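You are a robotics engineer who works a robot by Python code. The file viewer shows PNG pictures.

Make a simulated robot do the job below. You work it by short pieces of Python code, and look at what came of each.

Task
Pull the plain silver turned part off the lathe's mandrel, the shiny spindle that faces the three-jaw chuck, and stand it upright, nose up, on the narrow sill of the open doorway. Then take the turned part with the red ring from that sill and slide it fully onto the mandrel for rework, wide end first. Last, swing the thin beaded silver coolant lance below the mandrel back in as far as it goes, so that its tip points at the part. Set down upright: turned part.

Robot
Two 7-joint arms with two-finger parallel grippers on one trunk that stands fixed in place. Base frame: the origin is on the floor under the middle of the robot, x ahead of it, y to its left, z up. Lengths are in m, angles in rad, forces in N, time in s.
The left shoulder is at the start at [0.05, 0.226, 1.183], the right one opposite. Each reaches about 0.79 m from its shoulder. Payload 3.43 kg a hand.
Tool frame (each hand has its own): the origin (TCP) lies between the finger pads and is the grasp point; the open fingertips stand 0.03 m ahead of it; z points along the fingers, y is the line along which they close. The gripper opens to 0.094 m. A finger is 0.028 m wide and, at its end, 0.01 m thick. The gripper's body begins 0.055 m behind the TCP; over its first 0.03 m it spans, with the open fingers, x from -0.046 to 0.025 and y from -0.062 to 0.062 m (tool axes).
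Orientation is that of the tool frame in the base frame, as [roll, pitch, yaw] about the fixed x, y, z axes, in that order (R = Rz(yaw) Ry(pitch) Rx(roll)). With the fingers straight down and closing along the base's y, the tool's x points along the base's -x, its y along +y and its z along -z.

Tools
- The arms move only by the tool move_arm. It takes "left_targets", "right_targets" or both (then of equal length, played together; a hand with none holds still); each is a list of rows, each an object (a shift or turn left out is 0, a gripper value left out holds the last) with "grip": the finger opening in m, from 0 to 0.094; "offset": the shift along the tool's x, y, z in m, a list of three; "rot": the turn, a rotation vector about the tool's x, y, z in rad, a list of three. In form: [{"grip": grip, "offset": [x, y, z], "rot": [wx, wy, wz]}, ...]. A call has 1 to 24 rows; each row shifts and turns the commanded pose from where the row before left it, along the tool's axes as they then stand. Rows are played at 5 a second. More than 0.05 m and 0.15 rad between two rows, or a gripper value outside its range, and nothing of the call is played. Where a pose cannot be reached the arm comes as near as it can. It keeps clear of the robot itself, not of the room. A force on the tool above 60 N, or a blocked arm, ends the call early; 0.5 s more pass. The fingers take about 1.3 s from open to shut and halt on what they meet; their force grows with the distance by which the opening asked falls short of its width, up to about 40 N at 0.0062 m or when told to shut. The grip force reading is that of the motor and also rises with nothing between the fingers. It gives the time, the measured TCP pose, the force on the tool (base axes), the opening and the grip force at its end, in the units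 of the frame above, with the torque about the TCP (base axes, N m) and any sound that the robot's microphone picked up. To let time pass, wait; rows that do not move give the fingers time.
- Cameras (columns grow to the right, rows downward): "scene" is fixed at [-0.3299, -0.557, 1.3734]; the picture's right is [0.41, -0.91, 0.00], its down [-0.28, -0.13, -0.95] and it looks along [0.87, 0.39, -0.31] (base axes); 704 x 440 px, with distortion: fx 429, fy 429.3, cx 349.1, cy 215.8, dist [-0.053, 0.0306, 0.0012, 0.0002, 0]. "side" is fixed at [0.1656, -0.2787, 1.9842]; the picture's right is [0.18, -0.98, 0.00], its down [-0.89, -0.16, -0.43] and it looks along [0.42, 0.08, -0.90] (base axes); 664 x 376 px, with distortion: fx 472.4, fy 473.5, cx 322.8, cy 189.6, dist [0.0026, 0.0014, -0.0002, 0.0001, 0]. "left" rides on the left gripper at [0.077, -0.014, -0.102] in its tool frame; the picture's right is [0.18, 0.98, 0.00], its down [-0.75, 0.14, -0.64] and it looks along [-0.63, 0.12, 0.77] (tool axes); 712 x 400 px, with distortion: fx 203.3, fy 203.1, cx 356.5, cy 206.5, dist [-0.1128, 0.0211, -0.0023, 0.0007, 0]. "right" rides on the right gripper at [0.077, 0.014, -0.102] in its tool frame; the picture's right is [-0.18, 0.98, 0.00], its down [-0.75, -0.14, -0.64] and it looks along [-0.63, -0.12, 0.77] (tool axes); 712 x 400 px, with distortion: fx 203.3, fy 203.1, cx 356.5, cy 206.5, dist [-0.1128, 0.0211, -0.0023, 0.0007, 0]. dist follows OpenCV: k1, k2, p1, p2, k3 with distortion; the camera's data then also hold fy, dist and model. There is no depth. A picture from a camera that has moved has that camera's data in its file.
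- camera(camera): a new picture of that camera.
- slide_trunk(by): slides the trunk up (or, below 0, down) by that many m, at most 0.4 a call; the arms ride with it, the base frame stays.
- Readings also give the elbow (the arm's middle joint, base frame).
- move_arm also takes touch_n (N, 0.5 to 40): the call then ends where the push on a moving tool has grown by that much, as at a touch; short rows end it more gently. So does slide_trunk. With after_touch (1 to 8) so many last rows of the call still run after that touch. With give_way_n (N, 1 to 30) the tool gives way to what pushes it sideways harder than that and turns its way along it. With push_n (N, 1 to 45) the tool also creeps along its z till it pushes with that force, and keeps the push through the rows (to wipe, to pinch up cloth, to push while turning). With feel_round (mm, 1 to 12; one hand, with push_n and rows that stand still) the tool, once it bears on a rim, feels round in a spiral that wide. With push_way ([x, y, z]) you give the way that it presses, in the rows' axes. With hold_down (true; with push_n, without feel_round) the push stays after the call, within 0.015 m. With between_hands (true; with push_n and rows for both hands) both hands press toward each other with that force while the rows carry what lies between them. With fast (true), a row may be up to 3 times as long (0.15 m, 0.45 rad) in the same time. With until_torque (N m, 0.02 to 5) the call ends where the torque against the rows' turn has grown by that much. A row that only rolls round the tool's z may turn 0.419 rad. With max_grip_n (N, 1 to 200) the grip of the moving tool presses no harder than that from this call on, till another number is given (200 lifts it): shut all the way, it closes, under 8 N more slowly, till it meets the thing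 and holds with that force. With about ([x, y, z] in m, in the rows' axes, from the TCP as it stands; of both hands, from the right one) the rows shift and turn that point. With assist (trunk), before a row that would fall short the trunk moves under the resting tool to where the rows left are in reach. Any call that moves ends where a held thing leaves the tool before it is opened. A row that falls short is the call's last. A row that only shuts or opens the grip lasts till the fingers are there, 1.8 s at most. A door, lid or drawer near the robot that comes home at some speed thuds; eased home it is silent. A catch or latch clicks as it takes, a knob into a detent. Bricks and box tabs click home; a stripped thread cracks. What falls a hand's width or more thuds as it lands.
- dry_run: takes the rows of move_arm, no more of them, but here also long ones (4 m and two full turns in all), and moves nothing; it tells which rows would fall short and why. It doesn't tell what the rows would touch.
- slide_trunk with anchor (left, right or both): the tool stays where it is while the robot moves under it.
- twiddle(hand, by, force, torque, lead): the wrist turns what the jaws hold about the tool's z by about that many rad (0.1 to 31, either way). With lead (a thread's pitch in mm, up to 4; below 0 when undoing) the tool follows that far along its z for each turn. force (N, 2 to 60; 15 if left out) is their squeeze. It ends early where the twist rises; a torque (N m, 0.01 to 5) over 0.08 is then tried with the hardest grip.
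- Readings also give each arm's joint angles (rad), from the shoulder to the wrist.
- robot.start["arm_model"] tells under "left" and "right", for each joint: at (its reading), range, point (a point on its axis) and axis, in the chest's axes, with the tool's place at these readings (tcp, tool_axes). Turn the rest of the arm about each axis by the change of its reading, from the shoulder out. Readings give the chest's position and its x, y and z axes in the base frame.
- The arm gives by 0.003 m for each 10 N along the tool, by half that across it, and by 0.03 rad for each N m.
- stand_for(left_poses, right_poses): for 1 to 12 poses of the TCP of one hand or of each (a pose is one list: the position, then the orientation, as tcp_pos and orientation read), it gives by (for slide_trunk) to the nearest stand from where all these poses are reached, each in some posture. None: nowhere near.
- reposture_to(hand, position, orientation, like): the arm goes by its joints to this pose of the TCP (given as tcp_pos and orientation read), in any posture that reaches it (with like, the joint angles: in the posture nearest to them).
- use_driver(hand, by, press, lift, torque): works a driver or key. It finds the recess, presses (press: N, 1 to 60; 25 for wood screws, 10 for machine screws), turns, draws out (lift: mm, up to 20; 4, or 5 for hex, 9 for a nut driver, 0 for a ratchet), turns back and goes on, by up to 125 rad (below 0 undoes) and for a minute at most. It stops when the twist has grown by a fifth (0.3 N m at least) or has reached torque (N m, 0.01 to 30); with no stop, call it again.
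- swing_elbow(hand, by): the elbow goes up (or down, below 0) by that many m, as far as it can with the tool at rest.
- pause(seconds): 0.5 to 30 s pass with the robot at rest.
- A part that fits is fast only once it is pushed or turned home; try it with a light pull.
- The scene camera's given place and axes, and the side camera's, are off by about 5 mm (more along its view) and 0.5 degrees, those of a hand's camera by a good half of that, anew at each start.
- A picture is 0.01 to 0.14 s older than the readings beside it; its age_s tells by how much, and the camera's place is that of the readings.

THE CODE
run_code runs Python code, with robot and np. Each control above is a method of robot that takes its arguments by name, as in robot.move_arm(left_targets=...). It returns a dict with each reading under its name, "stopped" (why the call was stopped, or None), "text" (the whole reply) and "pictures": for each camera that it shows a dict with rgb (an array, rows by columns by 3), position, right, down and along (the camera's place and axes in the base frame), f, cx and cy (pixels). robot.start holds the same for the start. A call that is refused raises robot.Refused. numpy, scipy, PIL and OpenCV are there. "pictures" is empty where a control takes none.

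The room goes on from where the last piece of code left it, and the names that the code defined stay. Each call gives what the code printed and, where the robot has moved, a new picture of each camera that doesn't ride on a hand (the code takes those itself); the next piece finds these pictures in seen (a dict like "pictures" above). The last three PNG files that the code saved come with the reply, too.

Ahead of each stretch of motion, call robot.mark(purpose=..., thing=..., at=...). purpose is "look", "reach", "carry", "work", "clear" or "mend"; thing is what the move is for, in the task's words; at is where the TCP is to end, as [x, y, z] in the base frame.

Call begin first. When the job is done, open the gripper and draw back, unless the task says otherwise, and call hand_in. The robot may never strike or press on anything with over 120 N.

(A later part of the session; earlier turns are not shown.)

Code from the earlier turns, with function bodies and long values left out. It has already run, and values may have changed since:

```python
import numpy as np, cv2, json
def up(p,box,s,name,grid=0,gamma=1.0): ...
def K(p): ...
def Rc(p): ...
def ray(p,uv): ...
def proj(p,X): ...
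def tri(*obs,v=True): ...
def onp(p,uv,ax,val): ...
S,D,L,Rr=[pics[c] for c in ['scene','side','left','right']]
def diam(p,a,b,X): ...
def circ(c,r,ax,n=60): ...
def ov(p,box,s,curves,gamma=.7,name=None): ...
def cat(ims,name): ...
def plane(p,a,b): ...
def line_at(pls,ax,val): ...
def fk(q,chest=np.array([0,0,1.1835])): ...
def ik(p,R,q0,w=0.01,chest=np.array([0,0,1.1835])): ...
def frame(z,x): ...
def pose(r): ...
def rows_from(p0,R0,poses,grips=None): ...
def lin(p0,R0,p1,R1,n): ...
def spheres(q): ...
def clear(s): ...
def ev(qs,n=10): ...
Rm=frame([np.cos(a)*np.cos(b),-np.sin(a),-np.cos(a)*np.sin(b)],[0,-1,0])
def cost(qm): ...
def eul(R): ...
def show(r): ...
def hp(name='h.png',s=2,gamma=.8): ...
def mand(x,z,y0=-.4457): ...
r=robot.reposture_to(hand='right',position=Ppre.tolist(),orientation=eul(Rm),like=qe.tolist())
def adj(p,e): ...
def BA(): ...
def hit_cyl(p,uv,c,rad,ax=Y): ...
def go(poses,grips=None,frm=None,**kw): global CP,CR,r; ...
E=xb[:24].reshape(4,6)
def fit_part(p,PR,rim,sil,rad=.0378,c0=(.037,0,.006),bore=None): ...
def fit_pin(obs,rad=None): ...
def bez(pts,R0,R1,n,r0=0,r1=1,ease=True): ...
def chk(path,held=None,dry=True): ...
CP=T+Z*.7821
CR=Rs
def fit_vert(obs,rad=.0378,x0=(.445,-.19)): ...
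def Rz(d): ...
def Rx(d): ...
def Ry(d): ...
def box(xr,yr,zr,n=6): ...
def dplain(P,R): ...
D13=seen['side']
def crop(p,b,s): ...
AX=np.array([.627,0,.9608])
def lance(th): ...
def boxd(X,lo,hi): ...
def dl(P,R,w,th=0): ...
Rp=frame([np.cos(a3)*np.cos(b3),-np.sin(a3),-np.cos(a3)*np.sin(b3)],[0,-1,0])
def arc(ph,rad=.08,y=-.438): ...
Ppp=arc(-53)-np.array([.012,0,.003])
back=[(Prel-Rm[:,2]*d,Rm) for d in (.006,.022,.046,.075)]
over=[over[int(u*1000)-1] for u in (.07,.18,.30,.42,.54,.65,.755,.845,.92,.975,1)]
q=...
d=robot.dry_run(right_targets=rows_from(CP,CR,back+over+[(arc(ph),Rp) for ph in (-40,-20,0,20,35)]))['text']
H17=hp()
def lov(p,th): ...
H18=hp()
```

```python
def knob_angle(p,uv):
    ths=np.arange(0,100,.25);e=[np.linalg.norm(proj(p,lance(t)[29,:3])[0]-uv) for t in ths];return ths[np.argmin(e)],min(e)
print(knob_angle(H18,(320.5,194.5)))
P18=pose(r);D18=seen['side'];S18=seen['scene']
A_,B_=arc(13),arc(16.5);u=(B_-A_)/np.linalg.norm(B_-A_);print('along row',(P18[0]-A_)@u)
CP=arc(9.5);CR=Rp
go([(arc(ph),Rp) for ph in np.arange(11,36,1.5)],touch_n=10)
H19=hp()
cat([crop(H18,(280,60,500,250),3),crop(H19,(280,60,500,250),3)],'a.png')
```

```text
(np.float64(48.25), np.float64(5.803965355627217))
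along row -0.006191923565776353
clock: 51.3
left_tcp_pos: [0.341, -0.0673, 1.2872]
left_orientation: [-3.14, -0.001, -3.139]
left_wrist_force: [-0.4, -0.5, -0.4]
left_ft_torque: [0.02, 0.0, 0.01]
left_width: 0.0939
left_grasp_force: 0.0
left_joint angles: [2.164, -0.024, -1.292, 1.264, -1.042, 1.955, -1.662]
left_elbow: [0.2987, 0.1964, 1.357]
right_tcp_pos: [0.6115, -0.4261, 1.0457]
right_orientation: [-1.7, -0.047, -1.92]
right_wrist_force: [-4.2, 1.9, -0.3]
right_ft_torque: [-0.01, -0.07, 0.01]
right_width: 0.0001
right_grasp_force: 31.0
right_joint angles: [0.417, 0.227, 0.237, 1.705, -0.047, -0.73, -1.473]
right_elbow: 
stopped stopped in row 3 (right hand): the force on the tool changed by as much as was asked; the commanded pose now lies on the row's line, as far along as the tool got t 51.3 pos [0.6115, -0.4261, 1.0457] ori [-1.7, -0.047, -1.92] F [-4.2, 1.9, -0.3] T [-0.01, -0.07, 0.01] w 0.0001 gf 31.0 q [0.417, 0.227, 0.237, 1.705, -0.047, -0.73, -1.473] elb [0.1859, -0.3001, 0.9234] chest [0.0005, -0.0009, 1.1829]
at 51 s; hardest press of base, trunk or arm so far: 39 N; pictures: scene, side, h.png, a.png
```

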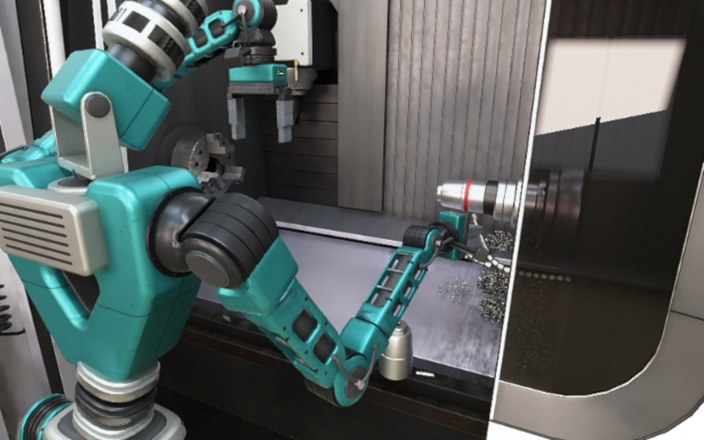

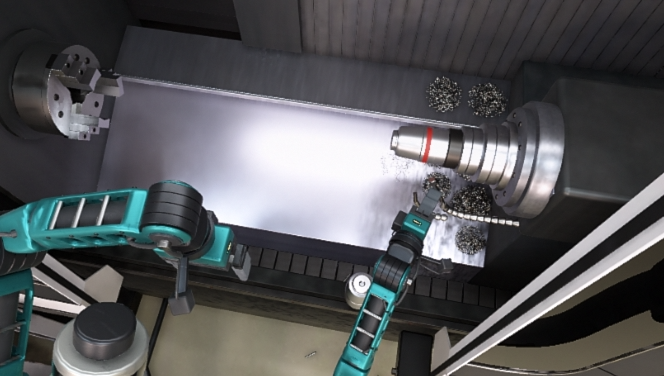

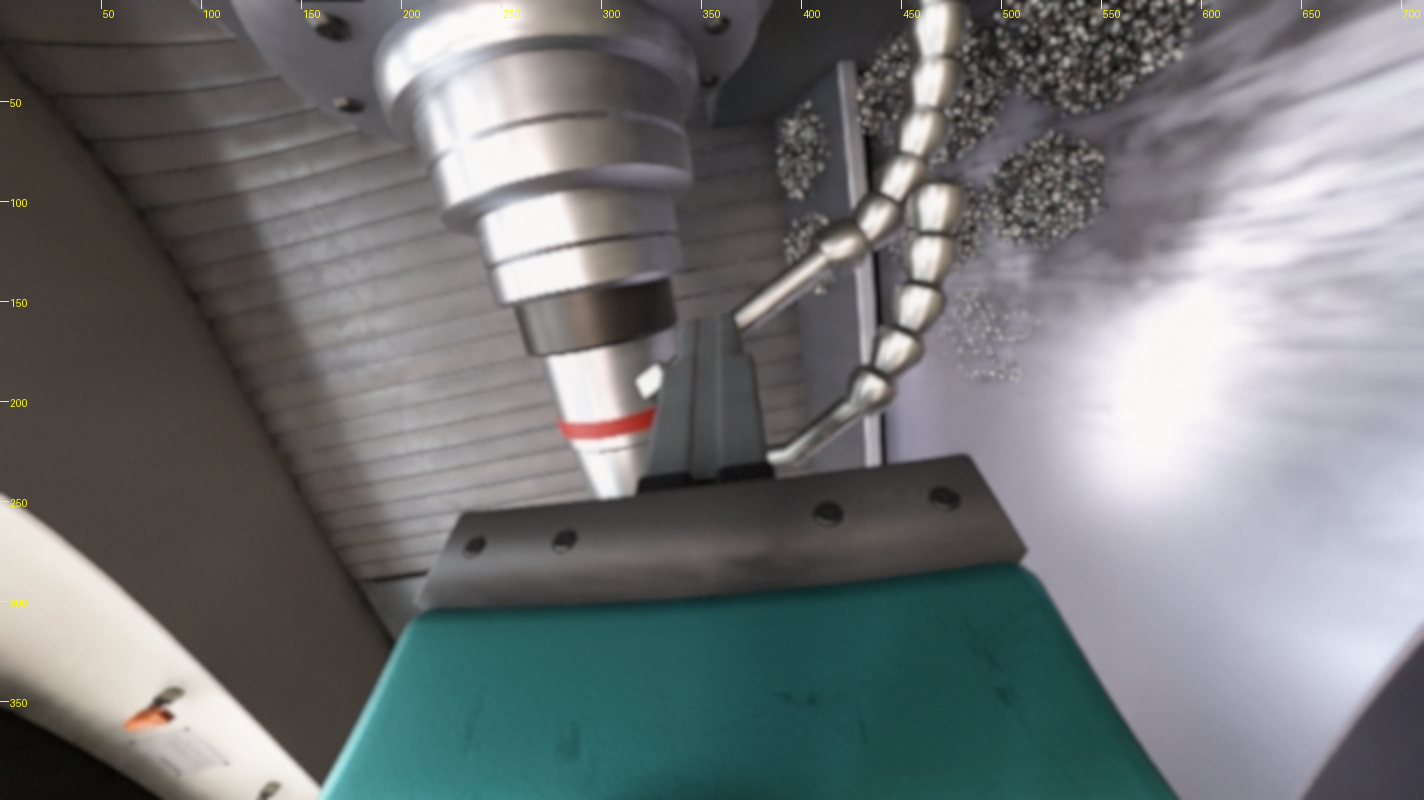

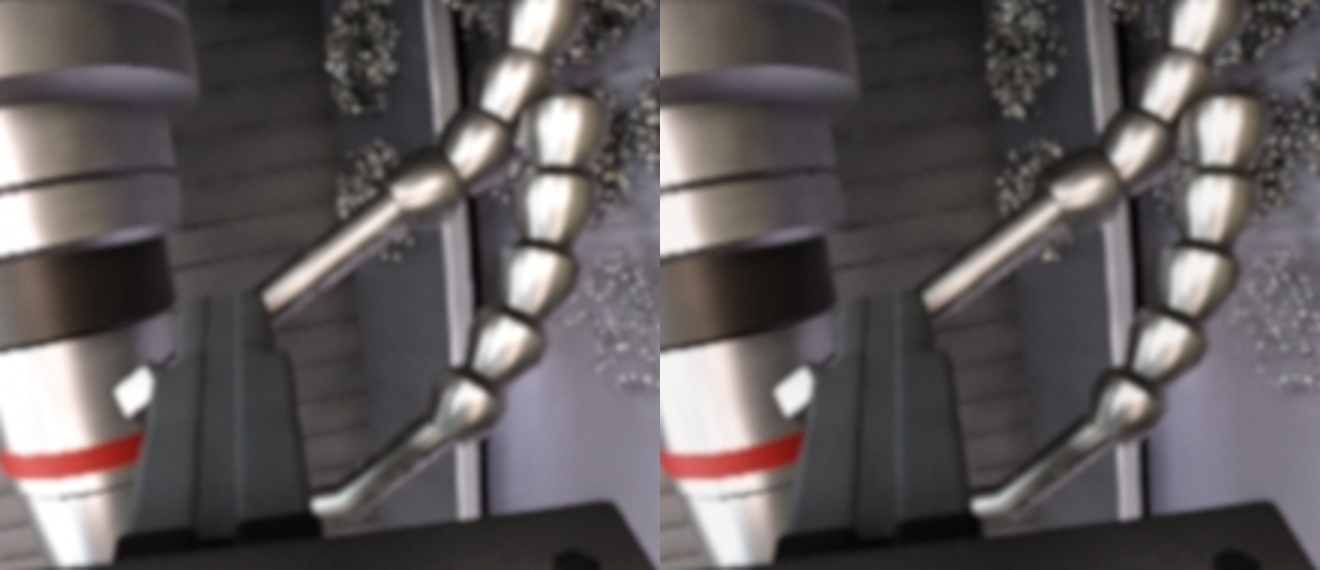

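```python
CP=arc(9.5);CR=Rp
Pend=np.array([.48,-.39,1.085])
path=bez([CP,CP-Rp[:,2]*.06,Pend],Rp,Rp,8)
q=np.array(r['right_joint angles'])
for p,R in path:
    q,e=ik(p,R,q)
print(q.round(2),fk(q)[2][3].round(3));assert fk(q)[2][3][1]<-.26
d=robot.dry_run(right_targets=rows_from(CP,CR,path))['text'];print(d);assert 'every row' in d
robot.mark(purpose='clear',thing='coolant lance',at=Pend.tolist())
go(path,[None,None,.094]+[None]*5)
H20=hp()
Sf=robot.camera(camera='scene')['pictures']['scene'];Df=robot.camera(camera='side')['pictures']['side']
up(Sf,(360,165,590,395),5,'a.png',10);up(Df,(335,105,535,320),5,'b.png',10)
for p in (D,D13,Df): print(p['rgb'][137:141,385:400].mean((0,2)).round(0))
```

```text
[ 0.13  0.2   0.31  2.3   0.   -1.04 -1.48] [ 0.108 -0.291  0.892]
every row is in reach
stopped None t 53.4 pos [0.4801, -0.3903, 1.0871] ori [-1.702, -0.049, -1.92] F [0.5, -0.3, 0.0] T [0.03, 0.03, 0.02] w 0.094 gf 0.0 q [0.138, 0.195, 0.304, 2.297, -0.007, -1.049, -1.471] elb [0.1084, -0.2899, 0.8929] chest [0.001, -0.001, 1.1832]
[233. 233. 233. 235. 230. 161. 150. 243. 251. 248. 234. 243. 226. 228.
 246.]
[238. 238. 238. 238. 239. 238. 162. 125. 240. 252. 248. 235. 236. 214.
 246.]
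[236. 236. 236. 237. 237. 233. 146. 132. 242. 251. 248. 223. 227. 215.
 246.]
at 53 s; hardest press of base, trunk or arm so far: 39 N; pictures: scene, side, h.png, a.png, b.png
```

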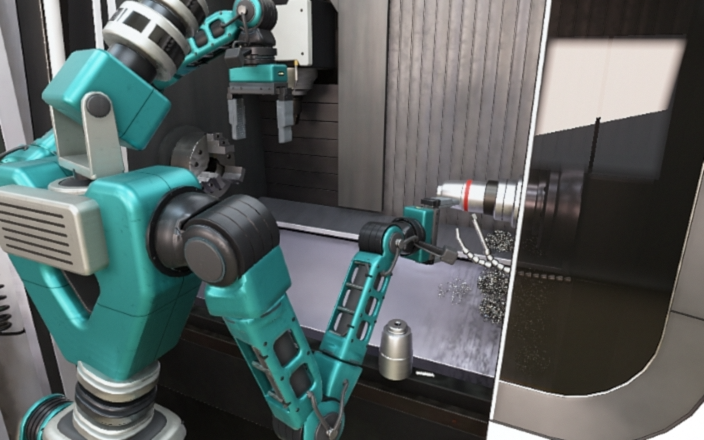

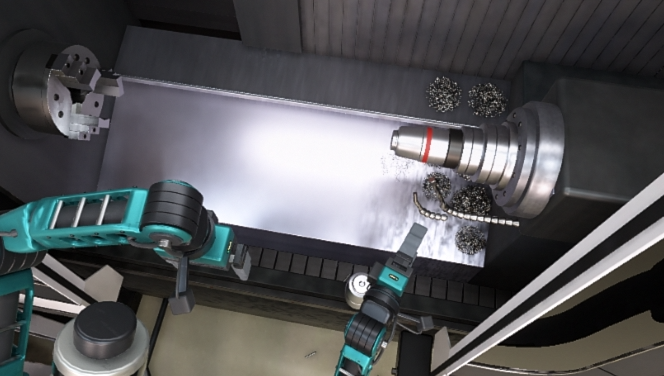

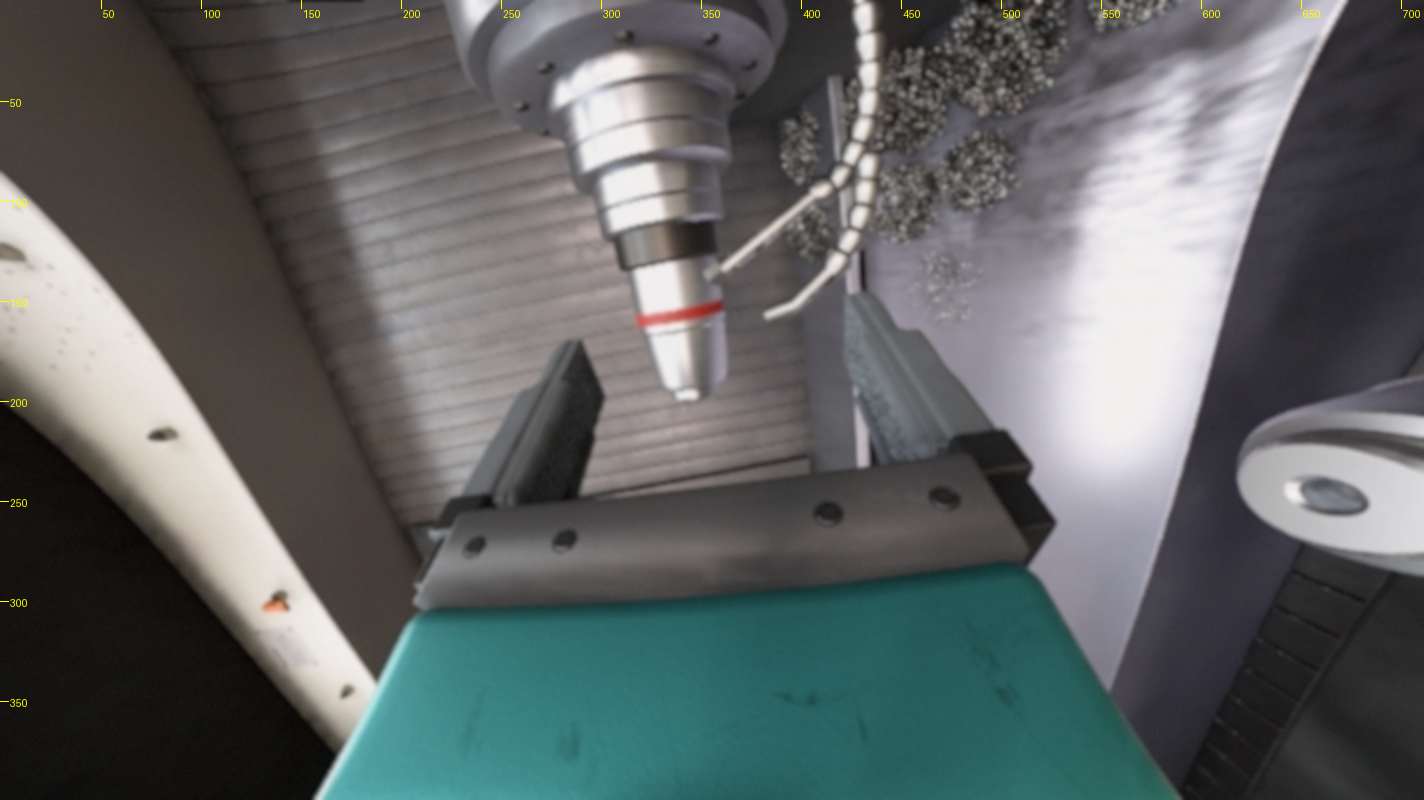

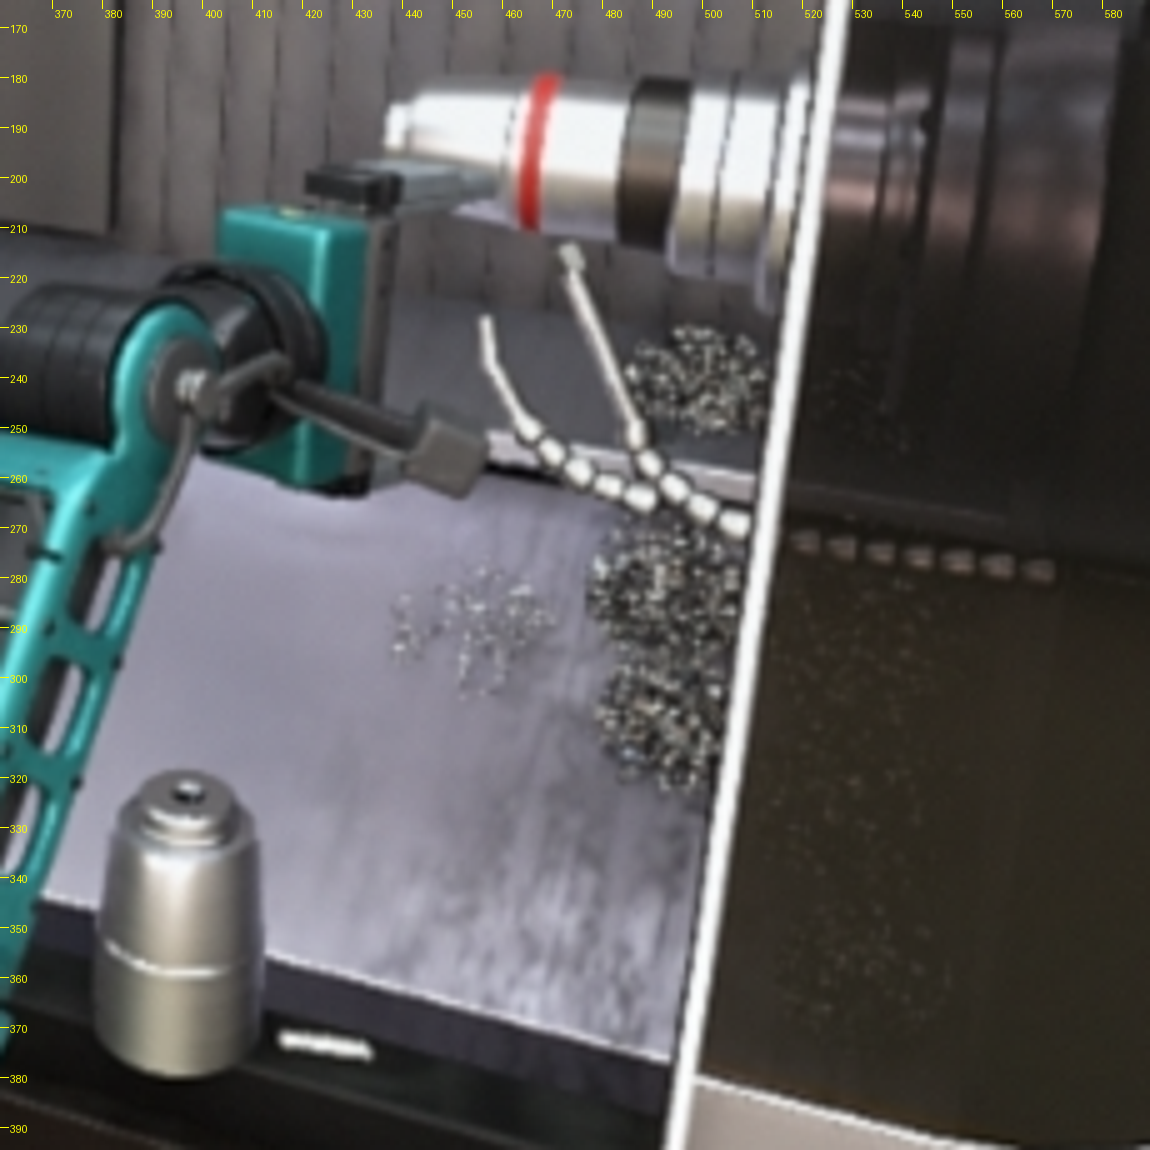

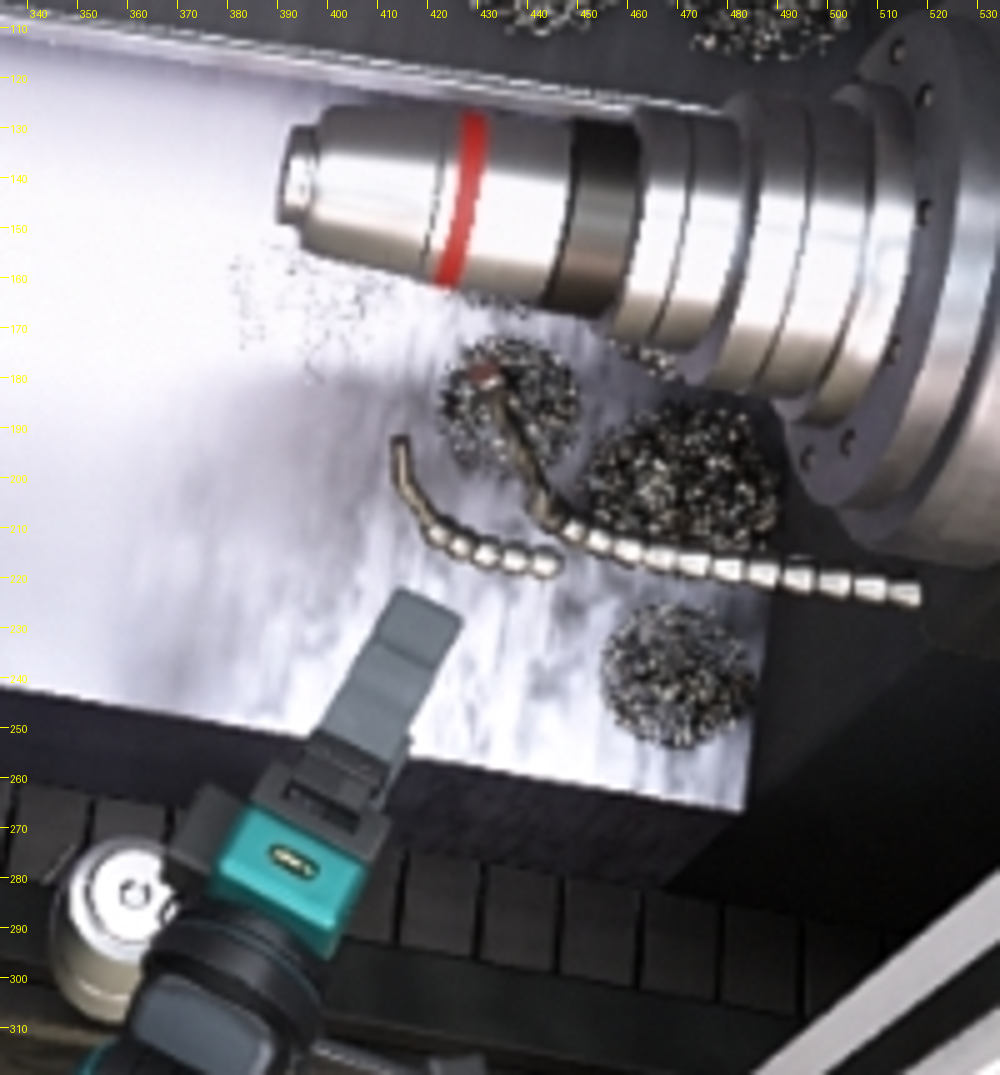

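```python
Sfa,Dfa=adj(Sf,E[0]),adj(Df,E[1])
k=tri((Sfa,(473,214)),(Dfa,(431,178.5)),(H20,(353,137.5)));v=k-AX;print('swing',np.degrees(np.arctan2(v[0],v[2]))+40.3)
t2=tri((Sfa,(456.7,227.5)),(Dfa,(414.7,192)),(H20,(381.5,157.5)))
print(proj(H19,[k,t2]))
tri((Sfa,(397,324)),(Dfa,(361.5,283)))
cat([crop(D18,(400,170,470,230),9),crop(Df,(400,170,470,230),9)],'a.png')
```

```text
[ 0.6496 -0.4244  1.0703] [[-0.6, -0.1], [1.3, -0.0], [0.6, 1.0]]
swing 51.969136420768116
[ 0.6265 -0.3946  1.0398] [[-0.2, 0.1], [0.2, -0.1], [-0.1, 0.1]]
[[322.45949092 195.78331923]
 [368.22575626 233.73104893]]
[ 0.4534 -0.3144  0.8626] [[-0.1, -0.0], [0.0, -0.0]]
at 53 s; hardest press of base, trunk or arm so far: 39 N; pictures: a.png
```

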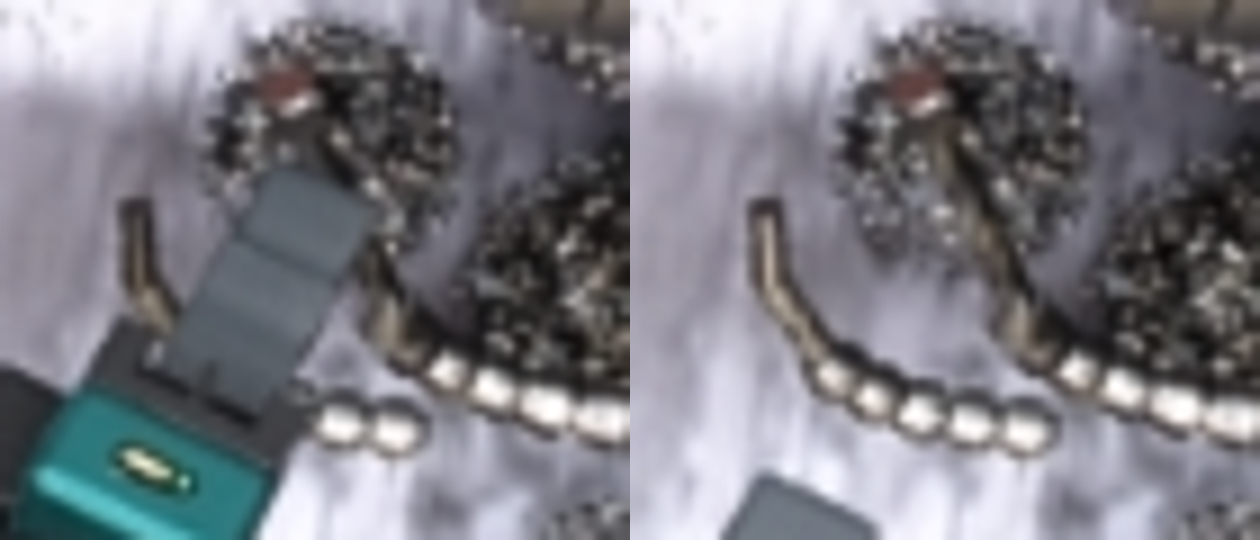

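Request:
hand_in()

```text
Handed in.
```

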